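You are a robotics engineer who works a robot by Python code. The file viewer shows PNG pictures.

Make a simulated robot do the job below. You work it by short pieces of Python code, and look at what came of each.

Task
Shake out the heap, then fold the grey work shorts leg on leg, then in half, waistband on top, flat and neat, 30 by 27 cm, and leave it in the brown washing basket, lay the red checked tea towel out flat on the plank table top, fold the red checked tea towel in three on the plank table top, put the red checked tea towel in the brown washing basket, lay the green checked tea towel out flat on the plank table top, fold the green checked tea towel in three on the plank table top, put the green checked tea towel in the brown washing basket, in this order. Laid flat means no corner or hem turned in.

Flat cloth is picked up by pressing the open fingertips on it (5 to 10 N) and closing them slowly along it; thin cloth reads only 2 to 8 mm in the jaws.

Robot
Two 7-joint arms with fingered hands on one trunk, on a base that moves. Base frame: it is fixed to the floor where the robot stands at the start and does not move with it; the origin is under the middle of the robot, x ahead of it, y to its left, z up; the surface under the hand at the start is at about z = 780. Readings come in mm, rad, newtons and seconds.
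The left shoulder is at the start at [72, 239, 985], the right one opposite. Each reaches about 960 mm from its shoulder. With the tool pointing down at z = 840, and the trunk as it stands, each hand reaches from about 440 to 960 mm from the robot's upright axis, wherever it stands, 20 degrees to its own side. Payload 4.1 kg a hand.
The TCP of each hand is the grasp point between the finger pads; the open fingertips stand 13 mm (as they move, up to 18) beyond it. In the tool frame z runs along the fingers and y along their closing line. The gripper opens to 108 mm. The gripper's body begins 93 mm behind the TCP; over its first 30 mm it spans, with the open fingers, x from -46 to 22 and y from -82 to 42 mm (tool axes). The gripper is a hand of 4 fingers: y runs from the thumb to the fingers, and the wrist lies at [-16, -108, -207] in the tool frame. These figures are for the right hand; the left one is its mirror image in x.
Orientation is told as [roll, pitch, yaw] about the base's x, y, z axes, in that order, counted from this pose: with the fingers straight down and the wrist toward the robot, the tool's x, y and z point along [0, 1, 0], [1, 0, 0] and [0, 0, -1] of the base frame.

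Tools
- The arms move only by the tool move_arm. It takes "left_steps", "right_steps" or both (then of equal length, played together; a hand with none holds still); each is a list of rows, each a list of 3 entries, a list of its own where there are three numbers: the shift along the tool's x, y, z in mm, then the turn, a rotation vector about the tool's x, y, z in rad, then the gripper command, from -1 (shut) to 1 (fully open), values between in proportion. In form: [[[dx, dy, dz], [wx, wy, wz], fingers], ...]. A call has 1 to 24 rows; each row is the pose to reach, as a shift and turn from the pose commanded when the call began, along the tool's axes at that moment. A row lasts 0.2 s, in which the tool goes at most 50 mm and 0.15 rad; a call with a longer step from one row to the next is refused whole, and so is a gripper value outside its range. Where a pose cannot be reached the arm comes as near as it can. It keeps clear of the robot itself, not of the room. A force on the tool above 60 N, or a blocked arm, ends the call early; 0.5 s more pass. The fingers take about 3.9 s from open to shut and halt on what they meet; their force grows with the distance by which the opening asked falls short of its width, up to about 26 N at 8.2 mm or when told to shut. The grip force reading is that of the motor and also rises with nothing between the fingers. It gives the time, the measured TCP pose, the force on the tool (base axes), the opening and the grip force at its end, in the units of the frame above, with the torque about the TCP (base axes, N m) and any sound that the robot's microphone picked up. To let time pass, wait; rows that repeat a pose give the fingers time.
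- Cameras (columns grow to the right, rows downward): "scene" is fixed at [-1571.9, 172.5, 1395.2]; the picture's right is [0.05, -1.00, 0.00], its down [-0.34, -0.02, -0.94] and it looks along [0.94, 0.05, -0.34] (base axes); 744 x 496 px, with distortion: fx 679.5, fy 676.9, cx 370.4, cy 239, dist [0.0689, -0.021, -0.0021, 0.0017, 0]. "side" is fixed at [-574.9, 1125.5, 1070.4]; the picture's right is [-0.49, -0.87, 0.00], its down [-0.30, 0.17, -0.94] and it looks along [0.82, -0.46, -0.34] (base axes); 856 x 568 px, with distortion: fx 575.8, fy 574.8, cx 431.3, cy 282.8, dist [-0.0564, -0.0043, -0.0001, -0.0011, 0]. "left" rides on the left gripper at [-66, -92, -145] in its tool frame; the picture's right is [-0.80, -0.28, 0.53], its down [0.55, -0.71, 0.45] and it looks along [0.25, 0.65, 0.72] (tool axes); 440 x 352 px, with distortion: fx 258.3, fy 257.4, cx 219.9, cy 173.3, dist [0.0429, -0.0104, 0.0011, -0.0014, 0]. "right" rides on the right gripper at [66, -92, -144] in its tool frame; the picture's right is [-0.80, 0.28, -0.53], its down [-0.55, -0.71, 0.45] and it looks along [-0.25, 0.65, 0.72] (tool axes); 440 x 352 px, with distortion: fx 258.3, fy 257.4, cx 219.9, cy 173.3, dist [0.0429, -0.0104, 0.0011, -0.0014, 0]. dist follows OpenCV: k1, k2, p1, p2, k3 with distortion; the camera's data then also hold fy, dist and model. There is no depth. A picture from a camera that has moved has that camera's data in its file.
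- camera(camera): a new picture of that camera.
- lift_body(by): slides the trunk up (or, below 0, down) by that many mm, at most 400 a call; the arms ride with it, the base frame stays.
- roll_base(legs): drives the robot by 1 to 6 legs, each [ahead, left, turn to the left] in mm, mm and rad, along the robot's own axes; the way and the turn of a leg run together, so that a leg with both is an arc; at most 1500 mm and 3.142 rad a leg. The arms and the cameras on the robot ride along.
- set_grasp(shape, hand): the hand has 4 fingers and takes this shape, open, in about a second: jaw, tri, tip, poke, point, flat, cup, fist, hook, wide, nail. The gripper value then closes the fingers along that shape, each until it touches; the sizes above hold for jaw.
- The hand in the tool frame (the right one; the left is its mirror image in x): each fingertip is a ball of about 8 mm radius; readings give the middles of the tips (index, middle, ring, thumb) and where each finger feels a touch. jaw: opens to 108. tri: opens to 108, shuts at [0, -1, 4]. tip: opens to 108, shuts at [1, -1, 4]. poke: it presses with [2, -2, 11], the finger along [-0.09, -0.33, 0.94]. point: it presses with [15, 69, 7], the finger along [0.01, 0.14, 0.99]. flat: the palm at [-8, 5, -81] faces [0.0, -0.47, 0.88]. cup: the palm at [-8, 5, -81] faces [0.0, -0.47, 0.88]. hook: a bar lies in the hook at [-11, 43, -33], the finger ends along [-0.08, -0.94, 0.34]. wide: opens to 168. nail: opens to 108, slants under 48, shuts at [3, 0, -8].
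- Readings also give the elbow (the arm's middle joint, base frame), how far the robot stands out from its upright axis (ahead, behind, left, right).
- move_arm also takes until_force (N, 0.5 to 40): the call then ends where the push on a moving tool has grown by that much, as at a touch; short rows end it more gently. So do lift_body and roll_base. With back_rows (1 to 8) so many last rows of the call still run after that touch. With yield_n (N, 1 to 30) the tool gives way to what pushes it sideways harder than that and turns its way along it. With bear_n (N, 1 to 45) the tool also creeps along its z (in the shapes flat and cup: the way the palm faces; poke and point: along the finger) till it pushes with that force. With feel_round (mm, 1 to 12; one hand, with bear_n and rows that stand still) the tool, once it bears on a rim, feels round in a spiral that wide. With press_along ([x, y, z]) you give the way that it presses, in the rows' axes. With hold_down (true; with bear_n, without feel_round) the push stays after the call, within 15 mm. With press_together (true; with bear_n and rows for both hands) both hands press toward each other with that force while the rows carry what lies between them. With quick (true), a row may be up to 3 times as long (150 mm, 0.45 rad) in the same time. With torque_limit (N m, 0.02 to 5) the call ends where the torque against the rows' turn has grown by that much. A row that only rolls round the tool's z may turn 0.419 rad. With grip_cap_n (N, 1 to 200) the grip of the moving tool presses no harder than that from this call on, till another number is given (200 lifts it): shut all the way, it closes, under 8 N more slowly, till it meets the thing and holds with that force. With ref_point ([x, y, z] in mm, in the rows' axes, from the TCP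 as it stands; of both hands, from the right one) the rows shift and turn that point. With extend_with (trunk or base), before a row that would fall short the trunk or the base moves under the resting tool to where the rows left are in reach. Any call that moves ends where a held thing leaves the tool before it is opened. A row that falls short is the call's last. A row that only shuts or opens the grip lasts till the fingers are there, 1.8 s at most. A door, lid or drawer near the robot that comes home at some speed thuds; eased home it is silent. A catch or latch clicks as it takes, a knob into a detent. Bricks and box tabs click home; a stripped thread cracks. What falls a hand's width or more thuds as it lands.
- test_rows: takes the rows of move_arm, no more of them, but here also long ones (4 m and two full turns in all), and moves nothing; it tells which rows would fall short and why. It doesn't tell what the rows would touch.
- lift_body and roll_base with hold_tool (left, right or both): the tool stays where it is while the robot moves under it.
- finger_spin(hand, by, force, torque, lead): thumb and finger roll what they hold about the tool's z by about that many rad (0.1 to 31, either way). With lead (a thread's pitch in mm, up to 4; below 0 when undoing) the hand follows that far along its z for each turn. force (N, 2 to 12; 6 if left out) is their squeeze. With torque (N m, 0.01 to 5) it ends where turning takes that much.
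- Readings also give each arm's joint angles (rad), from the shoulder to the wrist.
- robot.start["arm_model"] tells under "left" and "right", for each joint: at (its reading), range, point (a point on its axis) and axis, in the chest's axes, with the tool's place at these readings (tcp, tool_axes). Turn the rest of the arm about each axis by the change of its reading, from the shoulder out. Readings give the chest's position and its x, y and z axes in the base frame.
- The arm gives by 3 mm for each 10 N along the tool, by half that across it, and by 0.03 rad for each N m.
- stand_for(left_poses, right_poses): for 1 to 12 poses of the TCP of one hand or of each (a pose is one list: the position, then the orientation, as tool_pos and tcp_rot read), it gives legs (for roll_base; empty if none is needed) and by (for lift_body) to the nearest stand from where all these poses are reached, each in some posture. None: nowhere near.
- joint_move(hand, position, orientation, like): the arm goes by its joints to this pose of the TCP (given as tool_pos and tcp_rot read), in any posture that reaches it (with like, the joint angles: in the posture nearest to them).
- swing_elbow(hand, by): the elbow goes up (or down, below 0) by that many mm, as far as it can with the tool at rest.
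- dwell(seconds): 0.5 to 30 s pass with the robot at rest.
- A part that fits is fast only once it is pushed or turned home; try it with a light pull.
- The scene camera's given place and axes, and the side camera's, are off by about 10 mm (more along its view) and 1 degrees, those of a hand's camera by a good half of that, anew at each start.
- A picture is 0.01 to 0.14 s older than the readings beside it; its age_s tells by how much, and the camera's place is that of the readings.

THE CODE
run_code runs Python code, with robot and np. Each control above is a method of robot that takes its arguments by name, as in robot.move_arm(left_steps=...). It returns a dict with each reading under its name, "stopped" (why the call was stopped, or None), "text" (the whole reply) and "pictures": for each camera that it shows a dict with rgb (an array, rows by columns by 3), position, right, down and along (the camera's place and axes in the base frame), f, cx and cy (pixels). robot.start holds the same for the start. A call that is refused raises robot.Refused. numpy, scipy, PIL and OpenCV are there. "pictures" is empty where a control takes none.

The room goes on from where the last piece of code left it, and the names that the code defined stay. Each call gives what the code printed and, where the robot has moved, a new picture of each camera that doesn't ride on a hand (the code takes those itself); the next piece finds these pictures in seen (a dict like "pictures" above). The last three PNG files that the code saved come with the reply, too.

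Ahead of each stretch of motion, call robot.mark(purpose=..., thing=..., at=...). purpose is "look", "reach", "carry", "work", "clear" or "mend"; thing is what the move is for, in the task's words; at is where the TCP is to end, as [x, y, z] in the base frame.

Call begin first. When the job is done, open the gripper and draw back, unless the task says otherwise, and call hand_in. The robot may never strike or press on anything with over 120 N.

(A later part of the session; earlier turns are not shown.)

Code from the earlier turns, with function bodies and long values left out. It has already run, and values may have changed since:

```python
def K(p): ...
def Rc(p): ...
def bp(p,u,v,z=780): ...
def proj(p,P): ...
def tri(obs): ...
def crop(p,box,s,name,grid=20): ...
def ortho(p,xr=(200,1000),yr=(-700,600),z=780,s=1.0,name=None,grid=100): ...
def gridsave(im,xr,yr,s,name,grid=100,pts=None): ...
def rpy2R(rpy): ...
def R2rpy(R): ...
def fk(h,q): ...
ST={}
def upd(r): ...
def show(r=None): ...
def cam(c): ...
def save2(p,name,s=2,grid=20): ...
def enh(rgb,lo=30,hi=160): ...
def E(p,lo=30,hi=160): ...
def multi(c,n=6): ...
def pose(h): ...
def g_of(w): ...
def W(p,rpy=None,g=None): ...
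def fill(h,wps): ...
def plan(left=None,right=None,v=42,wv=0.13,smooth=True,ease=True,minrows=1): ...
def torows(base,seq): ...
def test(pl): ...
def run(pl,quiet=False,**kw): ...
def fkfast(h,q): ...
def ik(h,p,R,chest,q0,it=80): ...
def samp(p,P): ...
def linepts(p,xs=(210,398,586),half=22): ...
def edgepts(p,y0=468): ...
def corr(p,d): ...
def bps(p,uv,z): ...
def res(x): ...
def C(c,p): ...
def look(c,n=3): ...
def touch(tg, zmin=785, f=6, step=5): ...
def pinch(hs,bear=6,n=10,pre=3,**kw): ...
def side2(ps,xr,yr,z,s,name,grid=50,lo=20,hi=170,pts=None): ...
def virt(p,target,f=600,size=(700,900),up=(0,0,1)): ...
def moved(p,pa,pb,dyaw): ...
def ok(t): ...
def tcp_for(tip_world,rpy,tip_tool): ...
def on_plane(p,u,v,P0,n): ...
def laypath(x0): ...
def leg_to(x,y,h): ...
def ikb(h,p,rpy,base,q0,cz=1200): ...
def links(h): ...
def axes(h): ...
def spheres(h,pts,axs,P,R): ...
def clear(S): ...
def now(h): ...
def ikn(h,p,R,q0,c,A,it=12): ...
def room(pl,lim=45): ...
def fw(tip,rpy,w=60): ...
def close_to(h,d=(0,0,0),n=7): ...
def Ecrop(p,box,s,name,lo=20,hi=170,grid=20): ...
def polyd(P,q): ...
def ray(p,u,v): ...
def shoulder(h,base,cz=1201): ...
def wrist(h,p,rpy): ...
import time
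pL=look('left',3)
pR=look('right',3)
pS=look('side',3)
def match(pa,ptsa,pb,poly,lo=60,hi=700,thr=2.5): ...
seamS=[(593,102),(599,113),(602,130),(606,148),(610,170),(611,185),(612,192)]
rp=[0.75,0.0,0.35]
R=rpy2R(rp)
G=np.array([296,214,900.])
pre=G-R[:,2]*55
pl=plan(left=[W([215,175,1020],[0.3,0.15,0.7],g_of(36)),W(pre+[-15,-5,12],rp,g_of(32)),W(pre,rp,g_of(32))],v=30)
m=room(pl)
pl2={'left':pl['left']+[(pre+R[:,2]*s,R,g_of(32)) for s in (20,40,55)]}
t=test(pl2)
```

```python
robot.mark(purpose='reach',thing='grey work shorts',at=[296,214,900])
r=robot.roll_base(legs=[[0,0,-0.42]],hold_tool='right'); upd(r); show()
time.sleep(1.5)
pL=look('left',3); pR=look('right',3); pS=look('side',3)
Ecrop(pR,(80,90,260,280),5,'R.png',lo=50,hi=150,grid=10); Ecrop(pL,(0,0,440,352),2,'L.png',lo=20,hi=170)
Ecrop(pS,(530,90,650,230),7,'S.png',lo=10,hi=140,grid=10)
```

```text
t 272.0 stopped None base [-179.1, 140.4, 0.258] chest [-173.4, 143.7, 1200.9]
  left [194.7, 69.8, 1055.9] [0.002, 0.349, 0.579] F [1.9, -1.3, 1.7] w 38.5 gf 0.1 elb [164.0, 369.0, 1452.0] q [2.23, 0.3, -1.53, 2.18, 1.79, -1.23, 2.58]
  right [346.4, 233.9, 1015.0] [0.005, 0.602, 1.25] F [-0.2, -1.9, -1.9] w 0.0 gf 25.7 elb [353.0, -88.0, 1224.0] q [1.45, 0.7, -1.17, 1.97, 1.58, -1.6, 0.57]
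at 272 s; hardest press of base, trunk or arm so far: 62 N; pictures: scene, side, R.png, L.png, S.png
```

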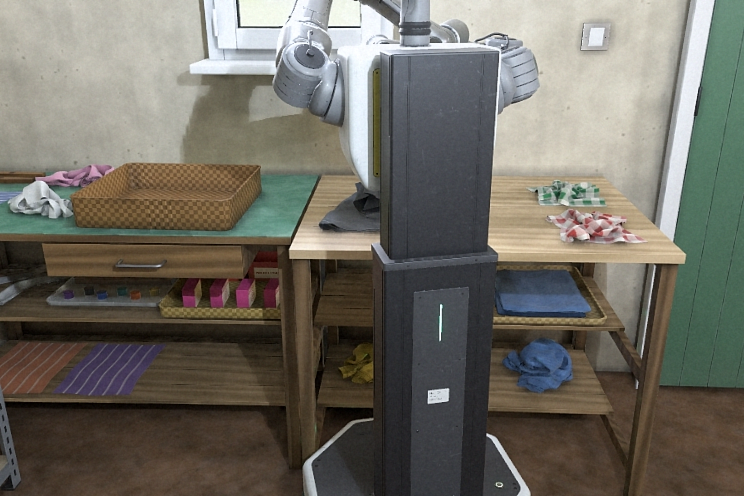

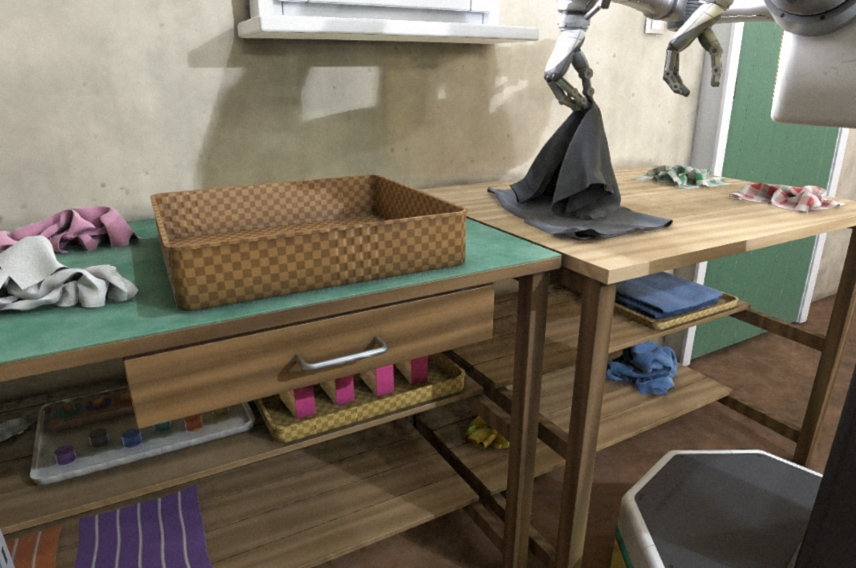

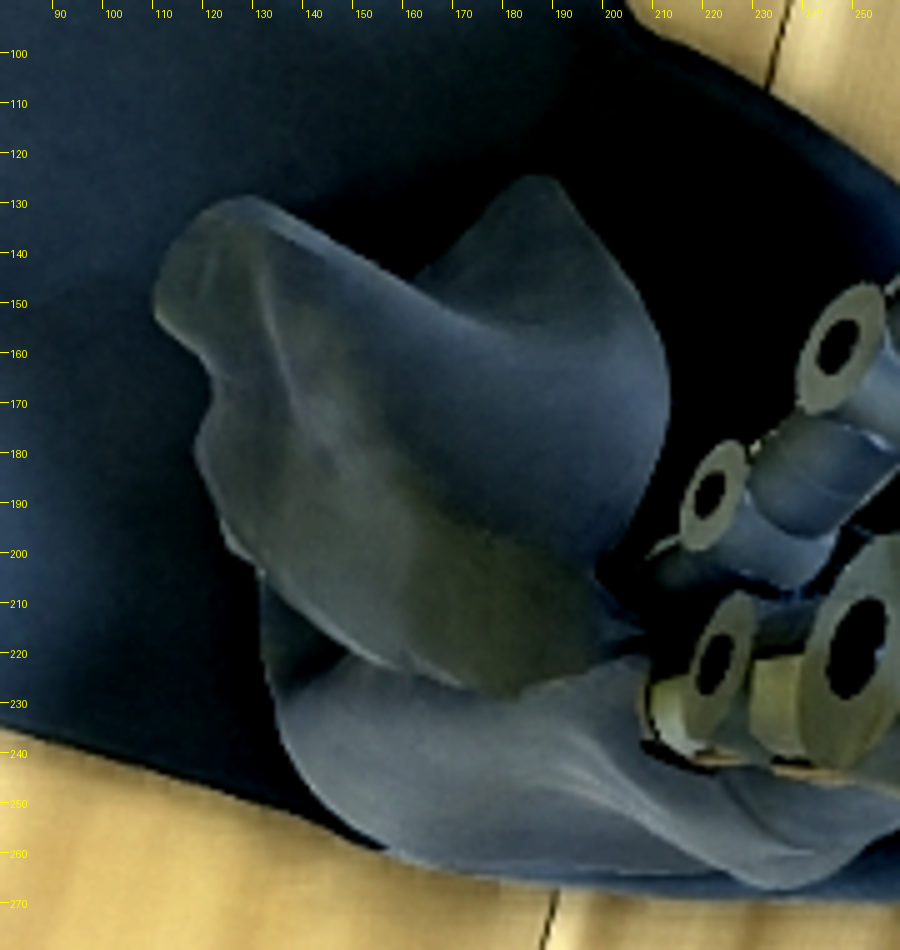

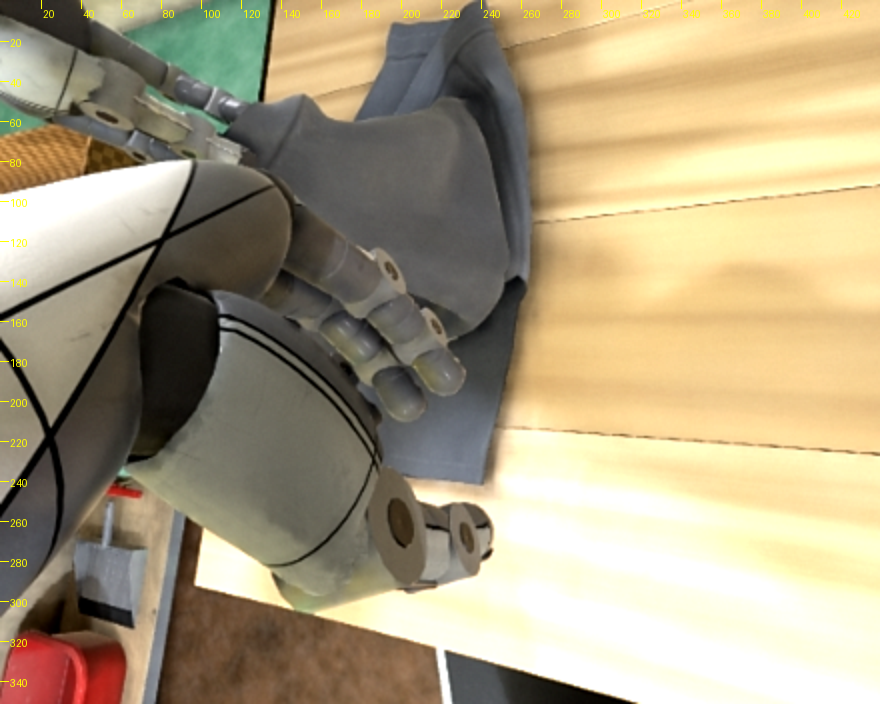

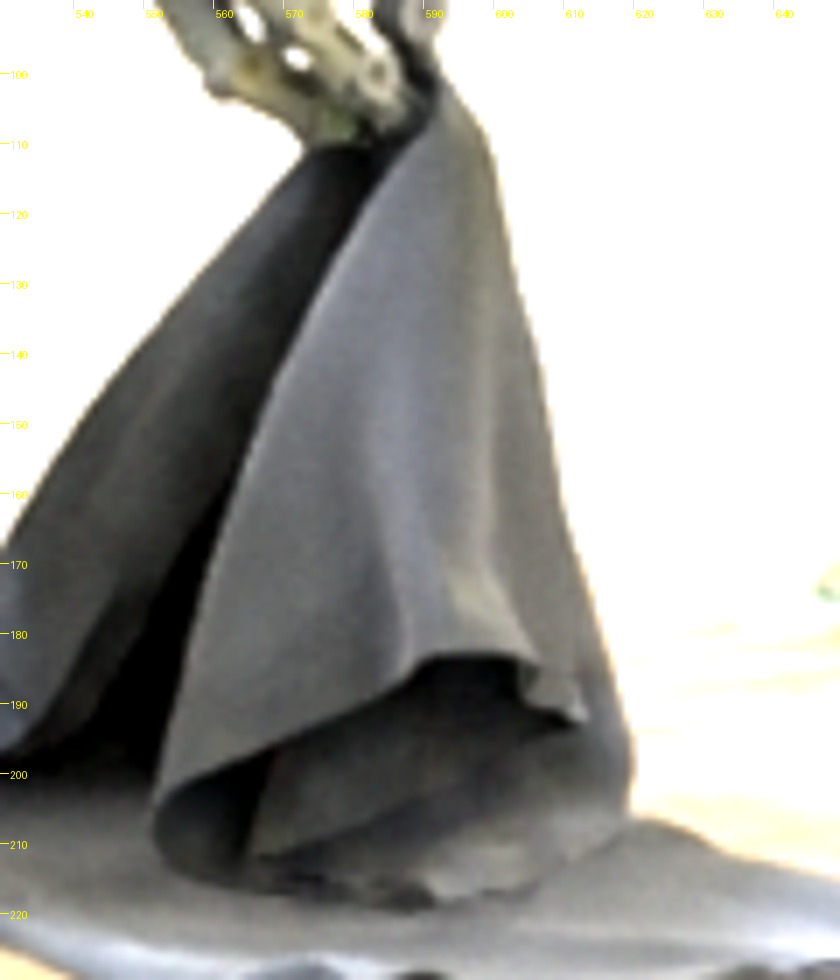

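```python
rp=[0.7,-0.1,0.35]; R=rpy2R(rp)
G=np.array([296,213,898.]); pre=G-R[:,2]*50
pl=plan(left=[W([245,115,1000],[0.35,0.12,0.47],g_of(34)),W(pre+[-8,-12,10],rp,g_of(32)),W(pre,rp,g_of(32))],v=30)
pl2={'left':pl['left']+[(pre+R[:,2]*s,R,g_of(32)) for s in (20,40,50)]}
t=test(pl2); m=room(pl2); print(ok(t),m,pre)
if ok(t) and m>10:
    run(pl); time.sleep(0.5)
    pL=look('left',3); pR=look('right',3); pS=look('side',3)
    Ecrop(pR,(60,120,260,320),5,'R.png',lo=20,hi=150,grid=10); Ecrop(pL,(100,80,360,330),4,'L.png',lo=20,hi=170)
    Ecrop(pS,(530,90,680,230),6,'S.png',lo=10,hi=170,grid=10)
```

```text
TEST 12 rows: left hand would fall short: row 2, 3, 4, 5, 6, 7, 8, 9, 10 (row 2: the arm would meet the other arm; short by 15.0 mm and 0.07 rad; the last pose is in reach with the trunk moved by -50.0 mm; with extend_with the robot looks for a place from which the rows are in reach)
left fingertips at the last pose, as now bent (base frame): [[324.0, 220.0, 892.0], [318.0, 232.0, 904.0], [314.0, 242.0, 918.0], [269.0, 207.0, 894.0]]
ROOM left {} end q [ 2.13 -0.11 -2.09  1.9   1.56 -1.48  2.18]
False 156 [303.45866649 181.43284506 936.05105811]
at 272 s; hardest press of base, trunk or arm so far: 62 N; pictures: scene, side
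```

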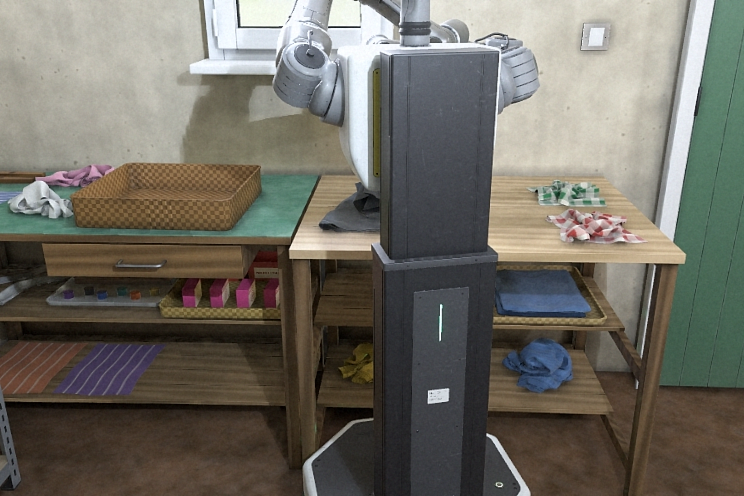

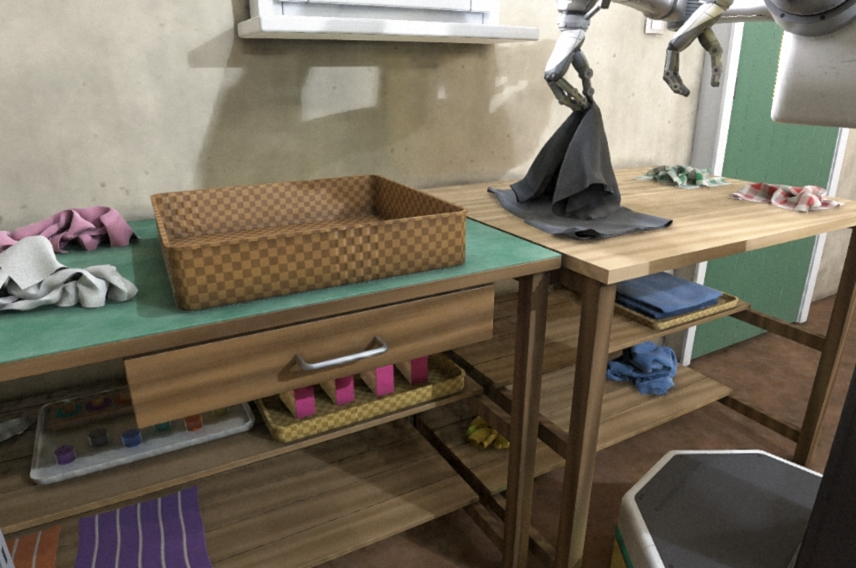

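```python
import io, contextlib
def tq(pl):
    f=io.StringIO()
    with contextlib.redirect_stdout(f): t=test(pl)
    return ok(t), f.getvalue().split('\n')[0][:170]
for rp in ([0.65,-0.3,0.35],[0.6,-0.3,0.15],[0.55,-0.35,0.5],[0.7,-0.45,0.3]):
    R=rpy2R(rp); G=np.array([293,213,892.]); pre=G-R[:,2]*35+[0,-10,-5]
    pl=plan(left=[W([215,130,985],[0.1,-0.1,0.45],g_of(34)),W(pre+[-15,-15,10],np.array(rp)*[0.8,1,1],g_of(32)),W(pre,rp,g_of(32))],v=30)
    pl2={'left':pl['left']+[(pre+(G-pre)*s,R,g_of(32)) for s in (0.4,0.8,1)]}
    print(rp,len(pl2['left']),tq(pl2), R[:,2].round(2))
```

```text
[0.65, -0.3, 0.35] 13 (True, 'TEST 13 rows: every row is in reach') [ 0.01  0.65 -0.76]
[0.6, -0.3, 0.15] 13 (True, 'TEST 13 rows: every row is in reach') [ 0.16  0.59 -0.79]
[0.55, -0.35, 0.5] 12 (True, 'TEST 12 rows: every row is in reach') [ 0.01  0.6  -0.8 ]
[0.7, -0.45, 0.3] 14 (False, "TEST 14 rows: left hand would fall short: row 8, 9, 10, 11, 12, 13, 14 (row 8: the arm would meet the robot's body; short by 17.0 mm and 0.105 rad; the last pose is in re") [ 0.13  0.71 -0.69]
at 272 s; hardest press of base, trunk or arm so far: 62 N; pictures: scene, side
```

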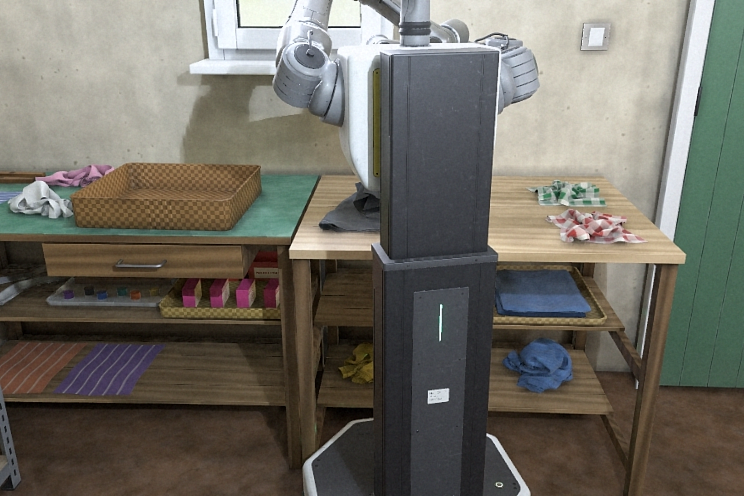

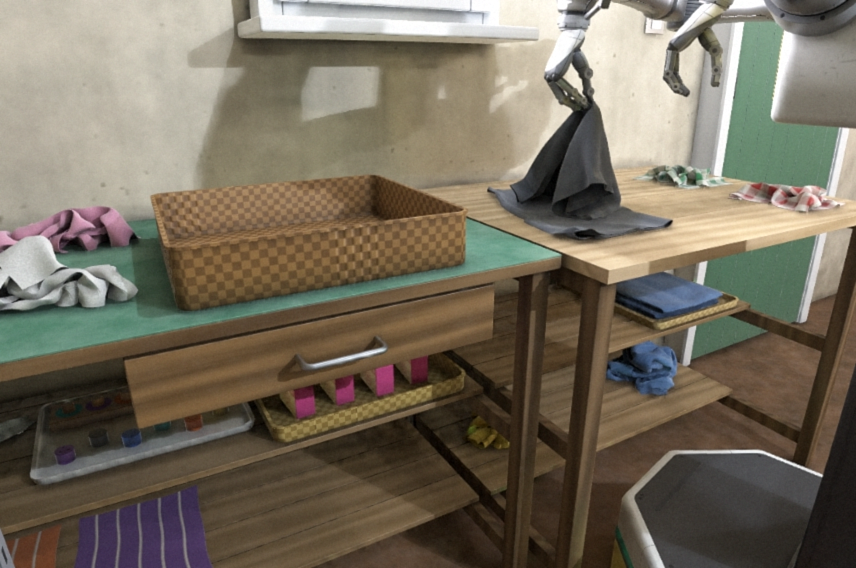

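```python
rp=[0.65,-0.22,0.3]; R=rpy2R(rp); G=np.array([297,212,888.]); pre=G+[14,-55,0]
pl=plan(left=[W([215,120,980],[0.1,-0.1,0.45],g_of(42)),W(pre+[-35,-12,25],[0.5,-0.25,0.33],g_of(42)),W(pre,rp,g_of(42))],v=30)
pl2={'left':pl['left']+[(pre+(G-pre)*s,R,g_of(42)) for s in (0.4,0.8,1)]}
t=test(pl2); m=room(pl2); print(ok(t),m,pre)
if ok(t) and m>10:
    run(pl); time.sleep(0.5)
    pL=look('left',3); pR=look('right',3); pS=look('side',3)
    Ecrop(pR,(60,150,260,350),5,'R.png',lo=20,hi=150,grid=10); Ecrop(pL,(100,60,360,330),4,'L.png',lo=20,hi=170)
    Ecrop(pS,(530,90,680,230),6,'S.png',lo=10,hi=170,grid=10)
```

```text
TEST 13 rows: left hand would fall short: row 10 (row 10: the arm would meet the other arm; short by 7.0 mm and 0.017 rad; the last pose is in reach with the trunk moved by -100.0 mm; with extend_with the robot looks for a place from which the rows are in reach)
left fingertips at the last pose, as now bent (base frame): [[326.0, 217.0, 886.0], [319.0, 230.0, 897.0], [314.0, 240.0, 910.0], [270.0, 208.0, 881.0]]
ROOM left {} end q [ 2.2  -0.19 -2.17  1.95  1.49 -1.41  2.36]
False 140 [311. 157. 888.]
at 272 s; hardest press of base, trunk or arm so far: 62 N; pictures: scene, side
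```

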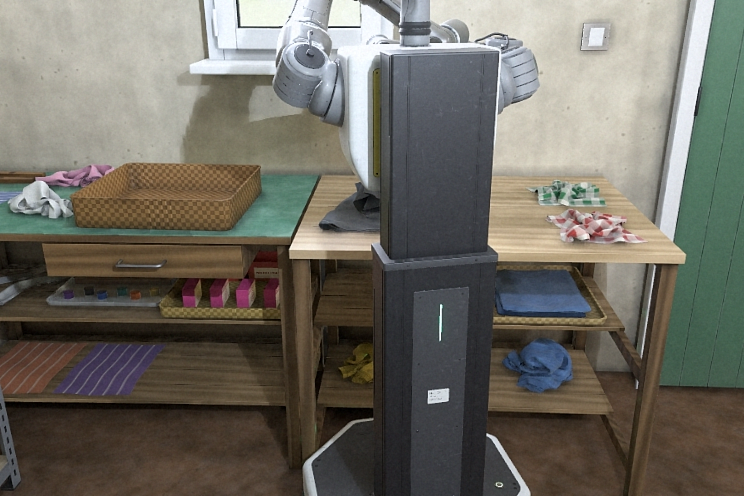

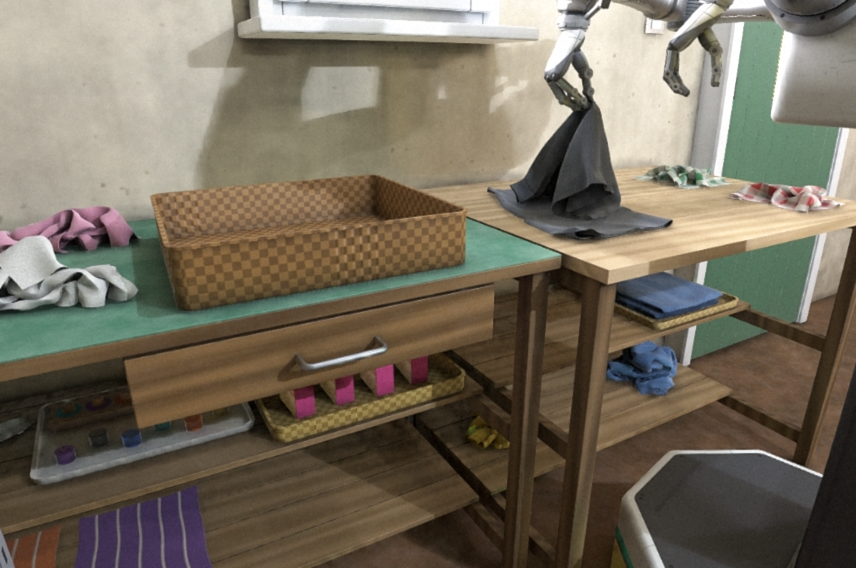

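```python
rp=[0.6,-0.29,0.3]; R=rpy2R(rp); G=np.array([297,212,888.]); pre=G+[11,-50,0]
pl=plan(left=[W([215,120,980],[0.1,-0.1,0.45],g_of(42)),W(pre+[-35,-12,25],[0.47,-0.28,0.33],g_of(42)),W(pre,rp,g_of(42))],v=30)
pl2={'left':pl['left']+[(pre+(G-pre)*s,R,g_of(42)) for s in (0.4,0.8,1)]}
t=test(pl2); m=room(pl2); print(ok(t),m,pre)
if ok(t) and m>10:
    run(pl); time.sleep(0.5)
    pL=look('left',3); pR=look('right',3); pS=look('side',3)
    Ecrop(pR,(60,150,260,350),5,'R.png',lo=20,hi=150,grid=10); Ecrop(pL,(100,60,360,330),4,'L.png',lo=20,hi=170)
    Ecrop(pS,(530,90,680,230),6,'S.png',lo=10,hi=170,grid=10)
```

```text
TEST 13 rows: every row is in reach
left fingertips at the last pose, as now bent (base frame): [[326.0, 217.0, 888.0], [318.0, 230.0, 898.0], [312.0, 240.0, 910.0], [271.0, 208.0, 879.0]]
ROOM left {} end q [ 2.22 -0.21 -2.18  1.99  1.44 -1.42  2.48]
True 140 [308. 162. 888.]
t 274.9 stopped None base [-179.1, 140.4, 0.258] chest [-173.1, 143.3, 1199.1]
  left [307.7, 161.9, 888.2] [0.604, -0.29, 0.304] F [1.0, -0.3, -0.3] w 41.2 gf 0.1 elb [224.0, 302.0, 1218.0] q [1.74, -0.09, -1.88, 1.83, 1.16, -2.0, 2.25]
  right [346.3, 233.6, 1015.3] [0.004, 0.602, 1.248] F [-0.7, -2.5, -0.5] w 0.0 gf 26.0 elb [353.0, -88.0, 1223.0] q [1.45, 0.7, -1.17, 1.97, 1.58, -1.61, 0.57]
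NOTE ["left joints allow a turn about the tool's z of: [1.396, 0.0]", 'hardest press of base, trunk or arm so far: 62 N', 'stops so far: 1']
at 276 s; hardest press of base, trunk or arm so far: 62 N; pictures: scene, side, R.png, L.png, S.png
```

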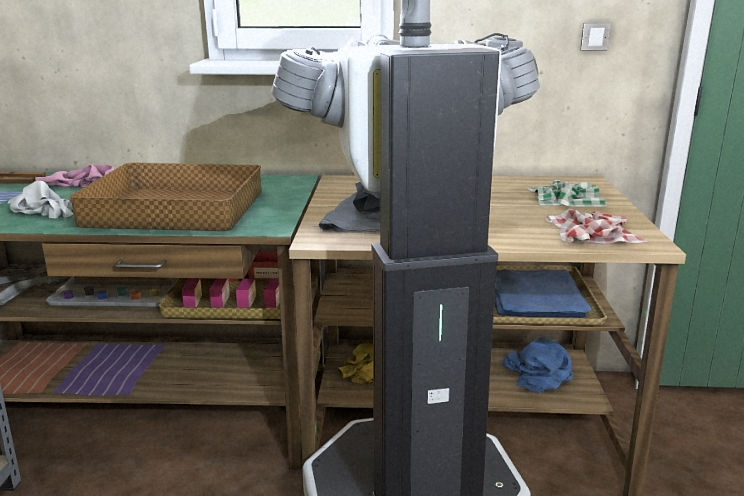

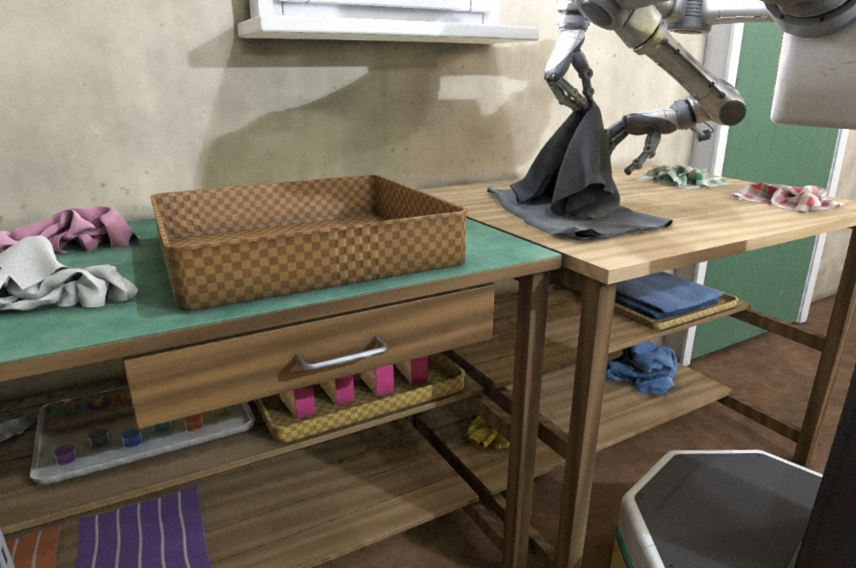

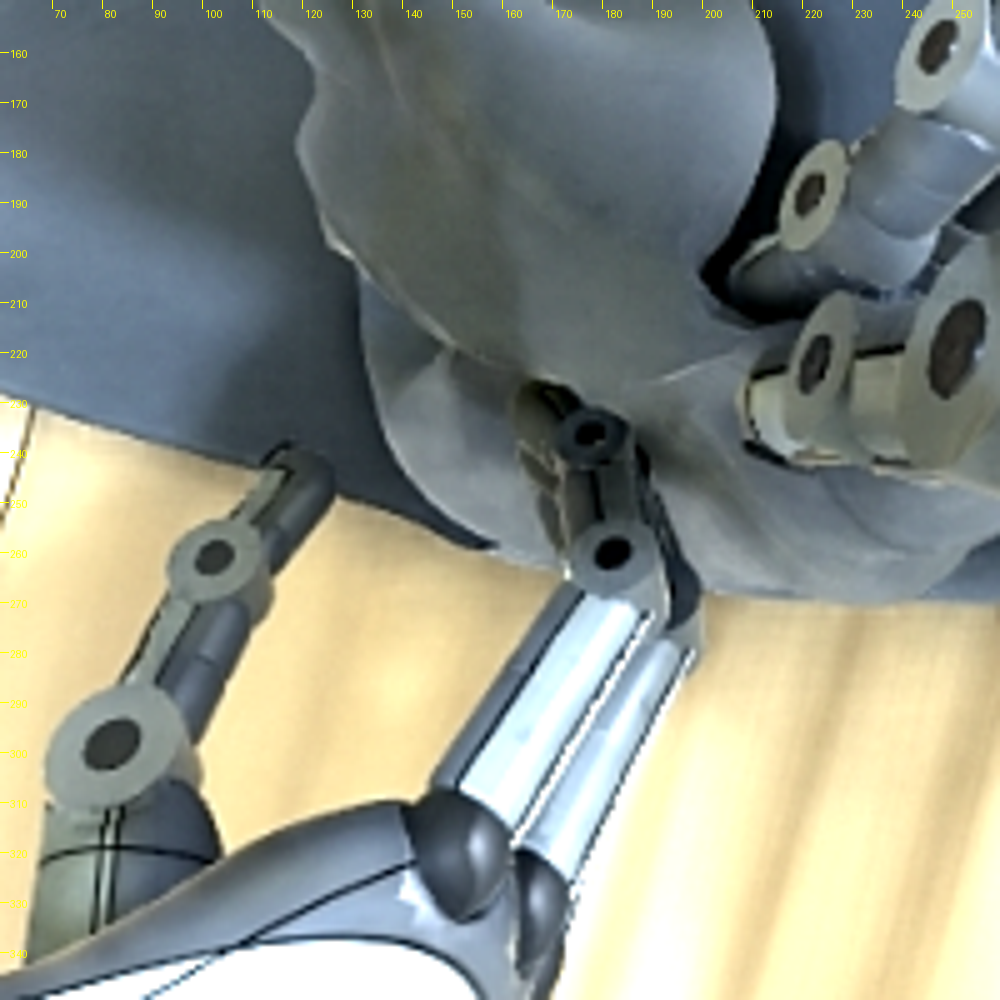

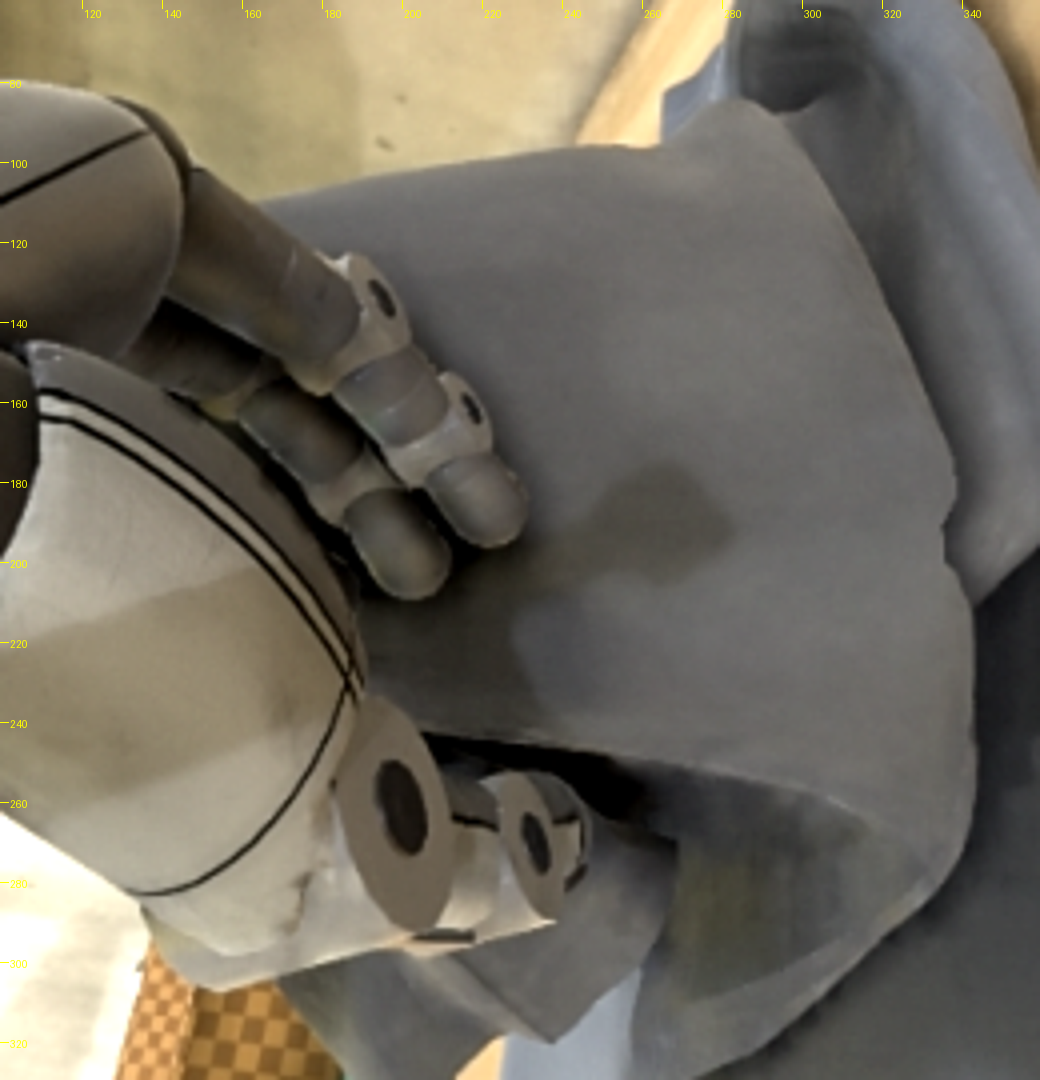

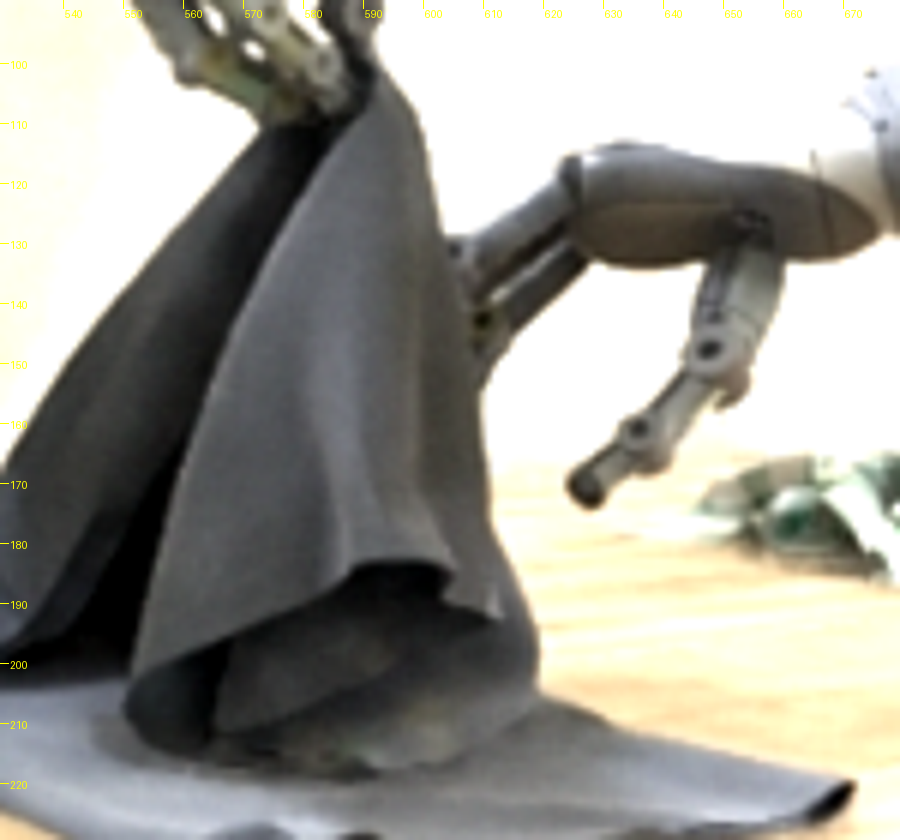

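```python
print('corner',tri([(pL,268,271),(pR,125,199),(pS,612,192)]), tri([(pL,268,271),(pR,125,199)]))
seamR=[(195,225),(180,229),(165,225),(150,219),(135,207),(125,199)]
match(pL,[(207,250),(225,253),(245,262),(256,267),(268,271)],pR,seamR,lo=60,hi=400,thr=4)
ridR=[(150,220),(142,226),(136,236),(140,246)]
match(pL,[(205,243),(240,246),(270,252),(300,258),(320,270)],pR,ridR,lo=60,hi=400,thr=6)
def tips(h):
    p=np.array(ST[h+'_tool_pos']); R=rpy2R(ST[h+'_tcp_rot']); return p+np.array(ST[h+'_fingertips'])@R.T
print(tips('left').round(), proj(pR,tips('left')).round(), proj(pL,tips('left')).round())
Ecrop(pL,(170,200,350,352),6,'L.png',lo=10,hi=110,grid=10)
```

```text
corner (array([282.79389275, 201.43257726, 835.63550521]), [10.795086908824283, 11.542127121850125, 3.7221147264522547]) (array([282.16350776, 201.7136267 , 831.45376951]), [10.840637723378183, 10.840637723378215])
(207, 250) [([299.0, 199.0, 884.0], [145.0, 215.0], 0.0)]
(225, 253) [([299.0, 196.0, 870.0], [145.0, 215.0], 0.3)]
(245, 262) [([295.0, 196.0, 853.0], [141.0, 212.0], 0.2)]
(256, 267) [([293.0, 195.0, 844.0], [140.0, 211.0], 0.1)]
(268, 271) [([291.0, 194.0, 834.0], [139.0, 210.0], 0.4)]
(205, 243) [([296.0, 175.0, 893.0], [137.0, 238.0], 0.1), ([301.0, 191.0, 888.0], [146.0, 223.0], 0.1)]
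(240, 246) [([297.0, 168.0, 870.0], [137.0, 238.0], 0.0), ([303.0, 187.0, 862.0], [147.0, 222.0], 0.2)]
(270, 252) [([301.0, 178.0, 842.0], [143.0, 225.0], 0.1)]
(300, 258) [([296.0, 160.0, 828.0], [135.0, 235.0], 1.1)]
(320, 270) [([290.0, 159.0, 814.0], [131.0, 233.0], 5.8)]
[[338. 167. 890.]
 [329. 179. 898.]
 [323. 190. 910.]
 [282. 157. 879.]] [[173. 251.]
 [168. 241.]
 [167. 233.]
 [119. 248.]] [[219. 186.]
 [202. 200.]
 [182. 208.]
 [232. 264.]]
at 276 s; hardest press of base, trunk or arm so far: 62 N; pictures: L.png
```

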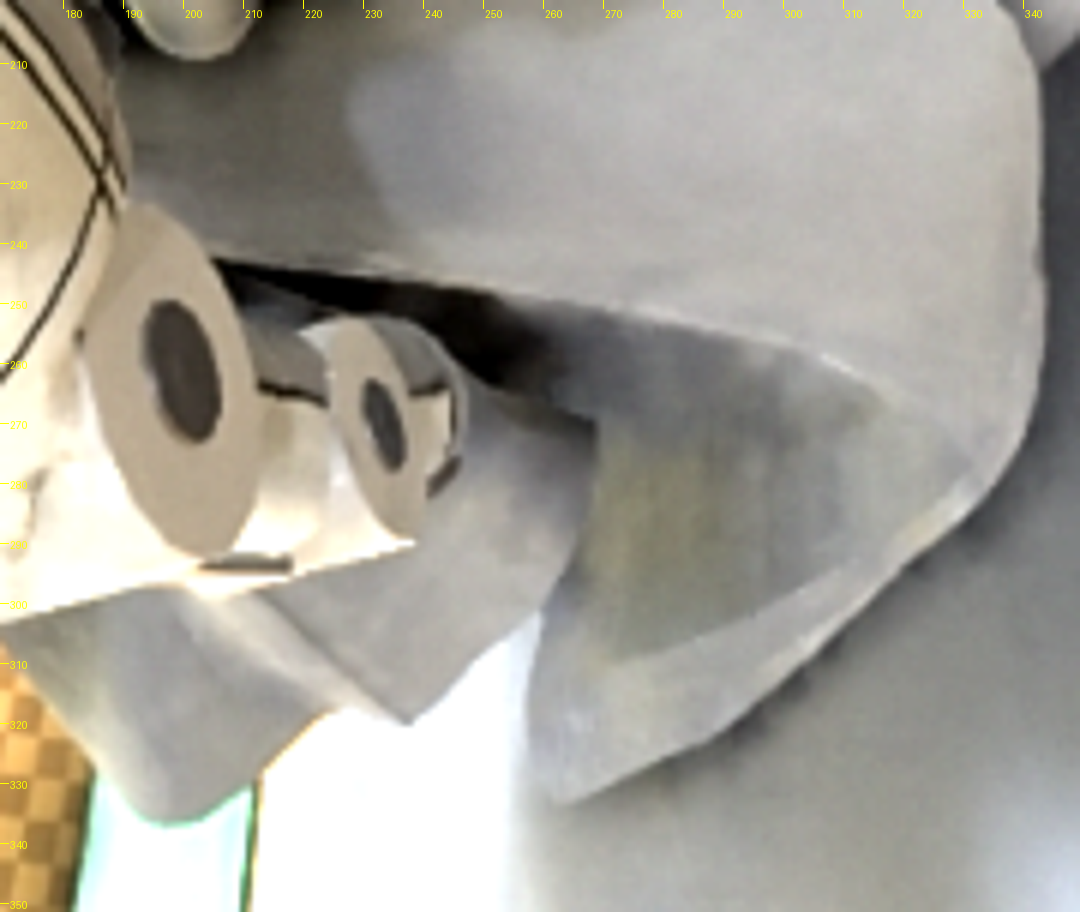

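```python
pl=plan(left=[W([285,150,888],rp,g_of(42)),W([252,158,888],rp,g_of(42))],right=[W([325,238,1019],[0,0.55,1.25],-1),W([292,242,1024],[0,0.5,1.25],-1)],v=14)
t=test(pl); m=room(pl); print(ok(t),m)
if ok(t) and m>10:
    run(pl); time.sleep(1.5)
    pL=look('left',3); pR=look('right',3); pS=look('side',3)
    Ecrop(pR,(60,120,260,320),5,'R.png',lo=20,hi=150,grid=10); Ecrop(pL,(120,100,370,352),4,'L.png',lo=10,hi=130)
    Ecrop(pS,(530,90,680,230),6,'S.png',lo=10,hi=170,grid=10)
```

```text
TEST 6 rows: every row is in reach
left fingertips at the last pose, as now bent (base frame): [[282.0, 163.0, 888.0], [274.0, 176.0, 898.0], [268.0, 187.0, 910.0], [225.0, 154.0, 878.0]]
right fingertips at the last pose, as now bent (base frame): [[283.0, 246.0, 1019.0], [299.0, 242.0, 1017.0], [317.0, 234.0, 1023.0], [287.0, 232.0, 1025.0]]
ROOM left {} end q [ 1.8  -0.14 -1.88  1.96  1.28 -2.01  2.43]
ROOM right {} end q [ 1.44  0.71 -1.14  2.16  1.53 -1.55  0.74]
True 139
t 276.2 stopped stopped in row 1 (left hand): the arm was blocked (arm near the other arm); the commanded pose is now the measured one base [-179.1, 140.4, 0.258] chest [-173.0, 143.5, 1199.1]
  left [308.0, 162.4, 888.1] [0.6, -0.29, 0.304] F [1.5, -0.5, -1.5] w 41.2 gf 0.1 elb [225.0, 303.0, 1219.0] q [1.74, -0.09, -1.88, 1.83, 1.16, -2.0, 2.25]
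  right [346.8, 234.1, 1014.8] [0.005, 0.604, 1.25] F [-1.8, -2.7, -0.7] w 0.0 gf 25.9 elb [353.0, -87.0, 1223.0] q [1.45, 0.7, -1.17, 1.97, 1.58, -1.61, 0.57]
NOTE ["left joints allow a turn about the tool's z of: [1.396, 0.0]", "right joints allow a turn about the tool's z of: [0.0, -1.92]", 'hardest press of base, trunk or arm so far: 62 N', 'stops so far: 2', 'stopped in row 1 (left hand): the arm was blocked (arm near the other arm); the commanded pose is now the measured one']
at 276 s; hardest press of base, trunk or arm so far: 62 N; pictures: scene, side, R.png, L.png, S.png
```

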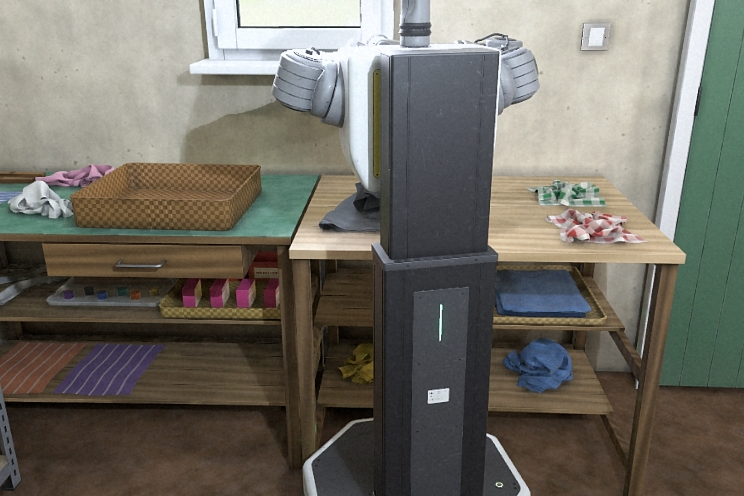

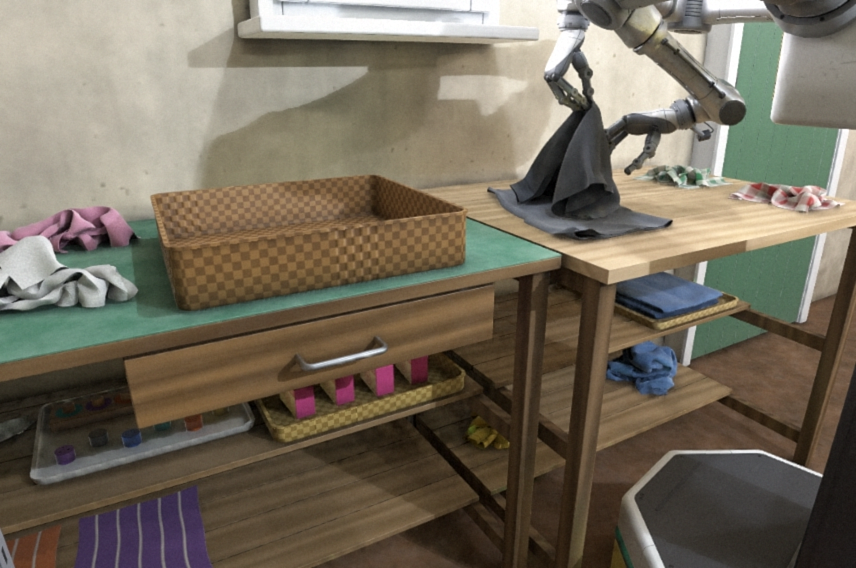

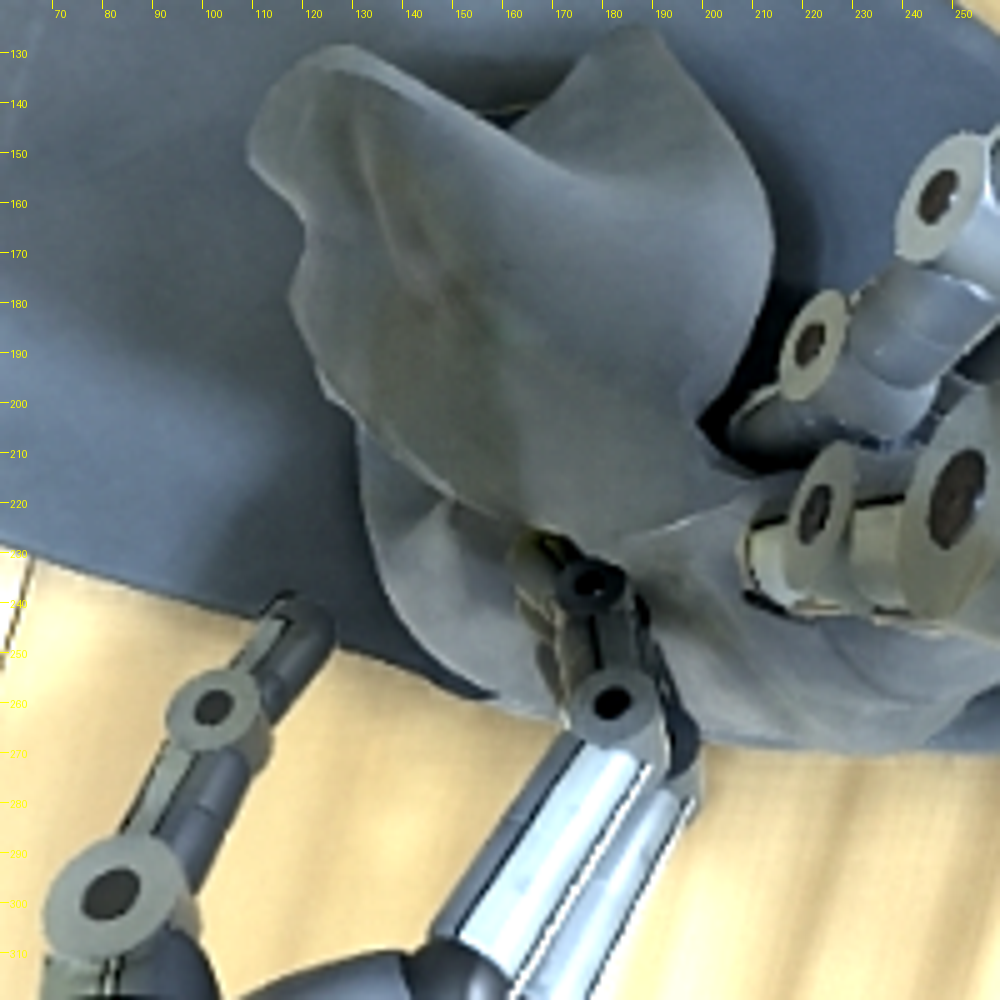

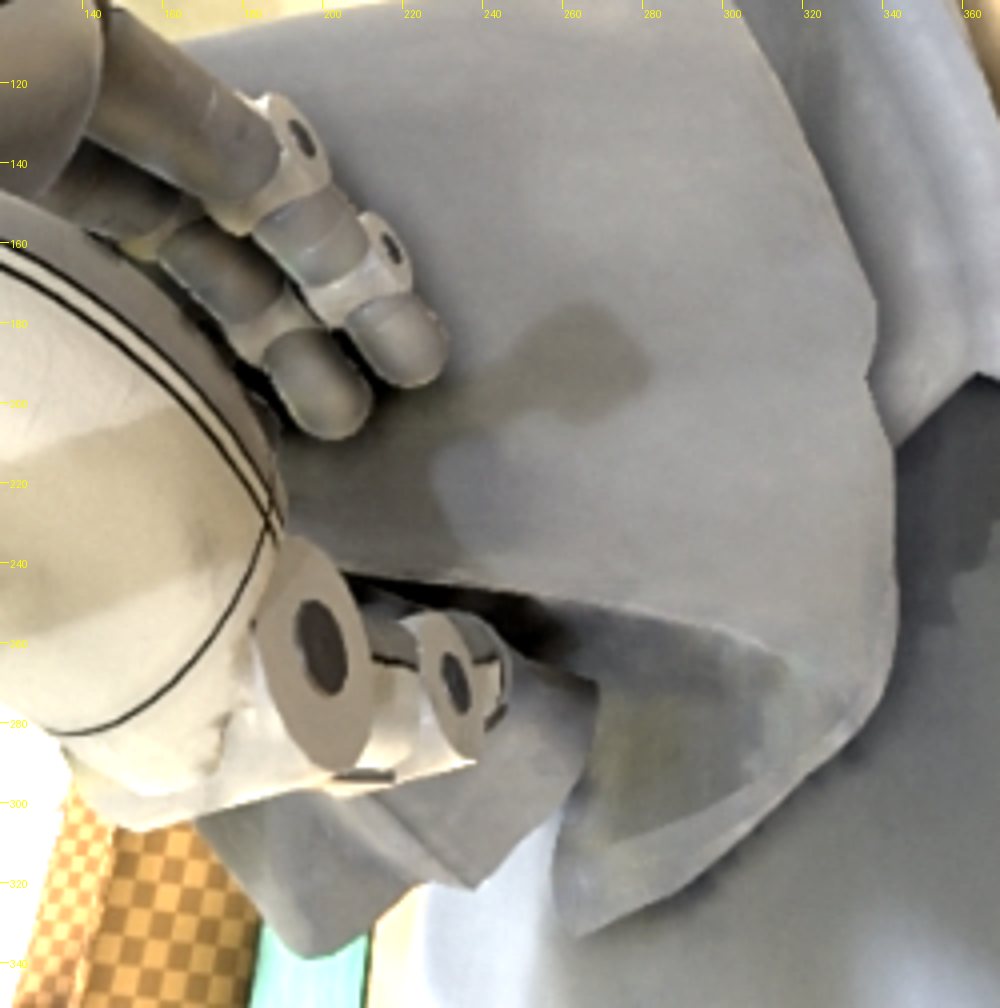

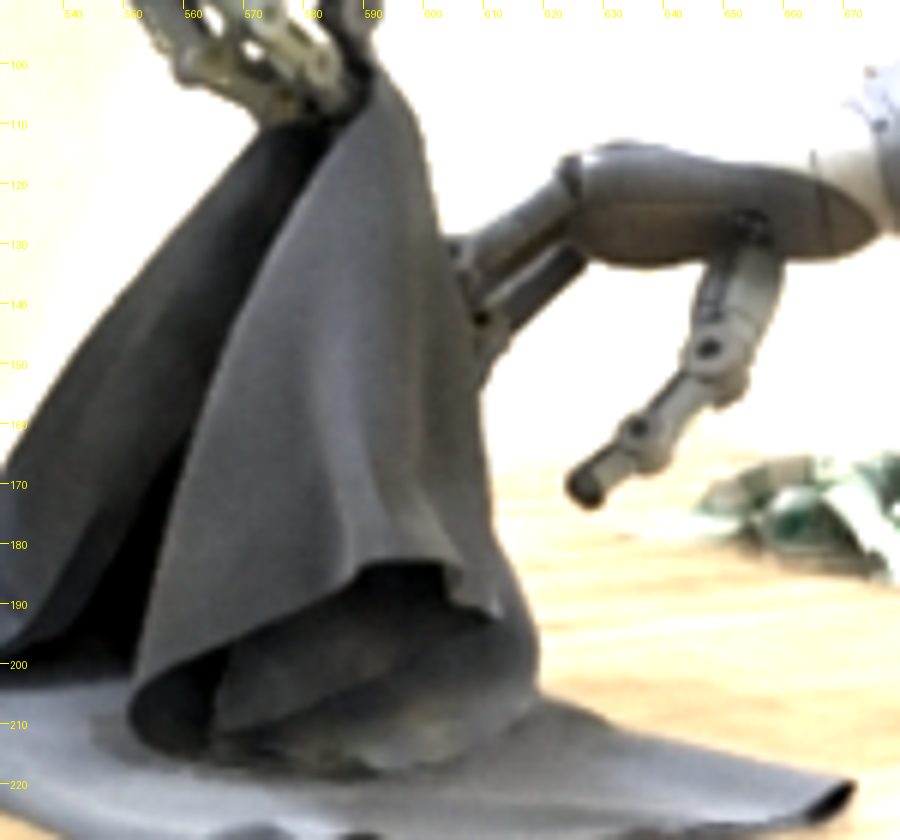

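```python
rp=[0.45,-0.3,0.15]; R=rpy2R(rp)
pl=plan(left=[W([280,155,886],[0.52,-0.3,0.22],g_of(42)),W([240,160,884],rp,g_of(42))],v=20)
t=test(pl); m=room(pl); print(ok(t),m)
if ok(t):
    run(pl)
    pl=plan(right=[W([325,238,1019],[0,0.5,1.25],-1),W([294,242,1024],[0,0.4,1.25],-1)],v=14)
    t=test(pl); print(ok(t))
    if ok(t):
        run(pl); time.sleep(1.5)
        pL=look('left',3); pR=look('right',3); pS=look('side',3)
        Ecrop(pR,(60,120,260,320),5,'R.png',lo=20,hi=150,grid=10); Ecrop(pL,(120,100,370,352),4,'L.png',lo=10,hi=130)
        Ecrop(pS,(530,90,680,230),6,'S.png',lo=10,hi=170,grid=10)
```

```text
TEST 5 rows: every row is in reach
left fingertips at the last pose, as now bent (base frame): [[270.0, 159.0, 886.0], [265.0, 175.0, 893.0], [260.0, 188.0, 904.0], [213.0, 159.0, 873.0]]
ROOM left {} end q [ 1.74 -0.05 -1.92  2.17  1.   -2.01  2.47]
True 142
t 278.0 stopped None base [-179.1, 140.4, 0.258] chest [-173.2, 143.7, 1201.5]
  left [239.3, 160.3, 883.9] [0.447, -0.3, 0.148] F [3.7, -1.8, -0.1] w 41.2 gf 0.1 elb [228.0, 318.0, 1219.0] q [1.73, -0.06, -1.92, 2.16, 1.0, -2.02, 2.48]
  right [346.9, 234.2, 1014.5] [0.005, 0.604, 1.25] F [0.1, -4.2, -0.3] w 0.0 gf 25.7 elb [353.0, -87.1, 1224.0] q [1.44, 0.7, -1.17, 1.97, 1.58, -1.6, 0.57]
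NOTE ["left joints allow a turn about the tool's z of: [1.92, 0.0]", 'hardest press of base, trunk or arm so far: 62 N', 'stops so far: 2']
TEST 5 rows: right hand would fall short: row 2, 3, 4, 5 (row 2: the arm would meet the other arm; short by 13.0 mm and 0.052 rad; the last pose is in reach with the trunk moved by -50.0 mm; with extend_with the robot looks for a place from which the rows are in reach)
right fingertips at the last pose, as now bent (base frame): [[285.0, 245.0, 1020.0], [300.0, 242.0, 1018.0], [319.0, 234.0, 1024.0], [289.0, 232.0, 1025.0]]
False
at 278 s; hardest press of base, trunk or arm so far: 62 N; pictures: scene, side
```

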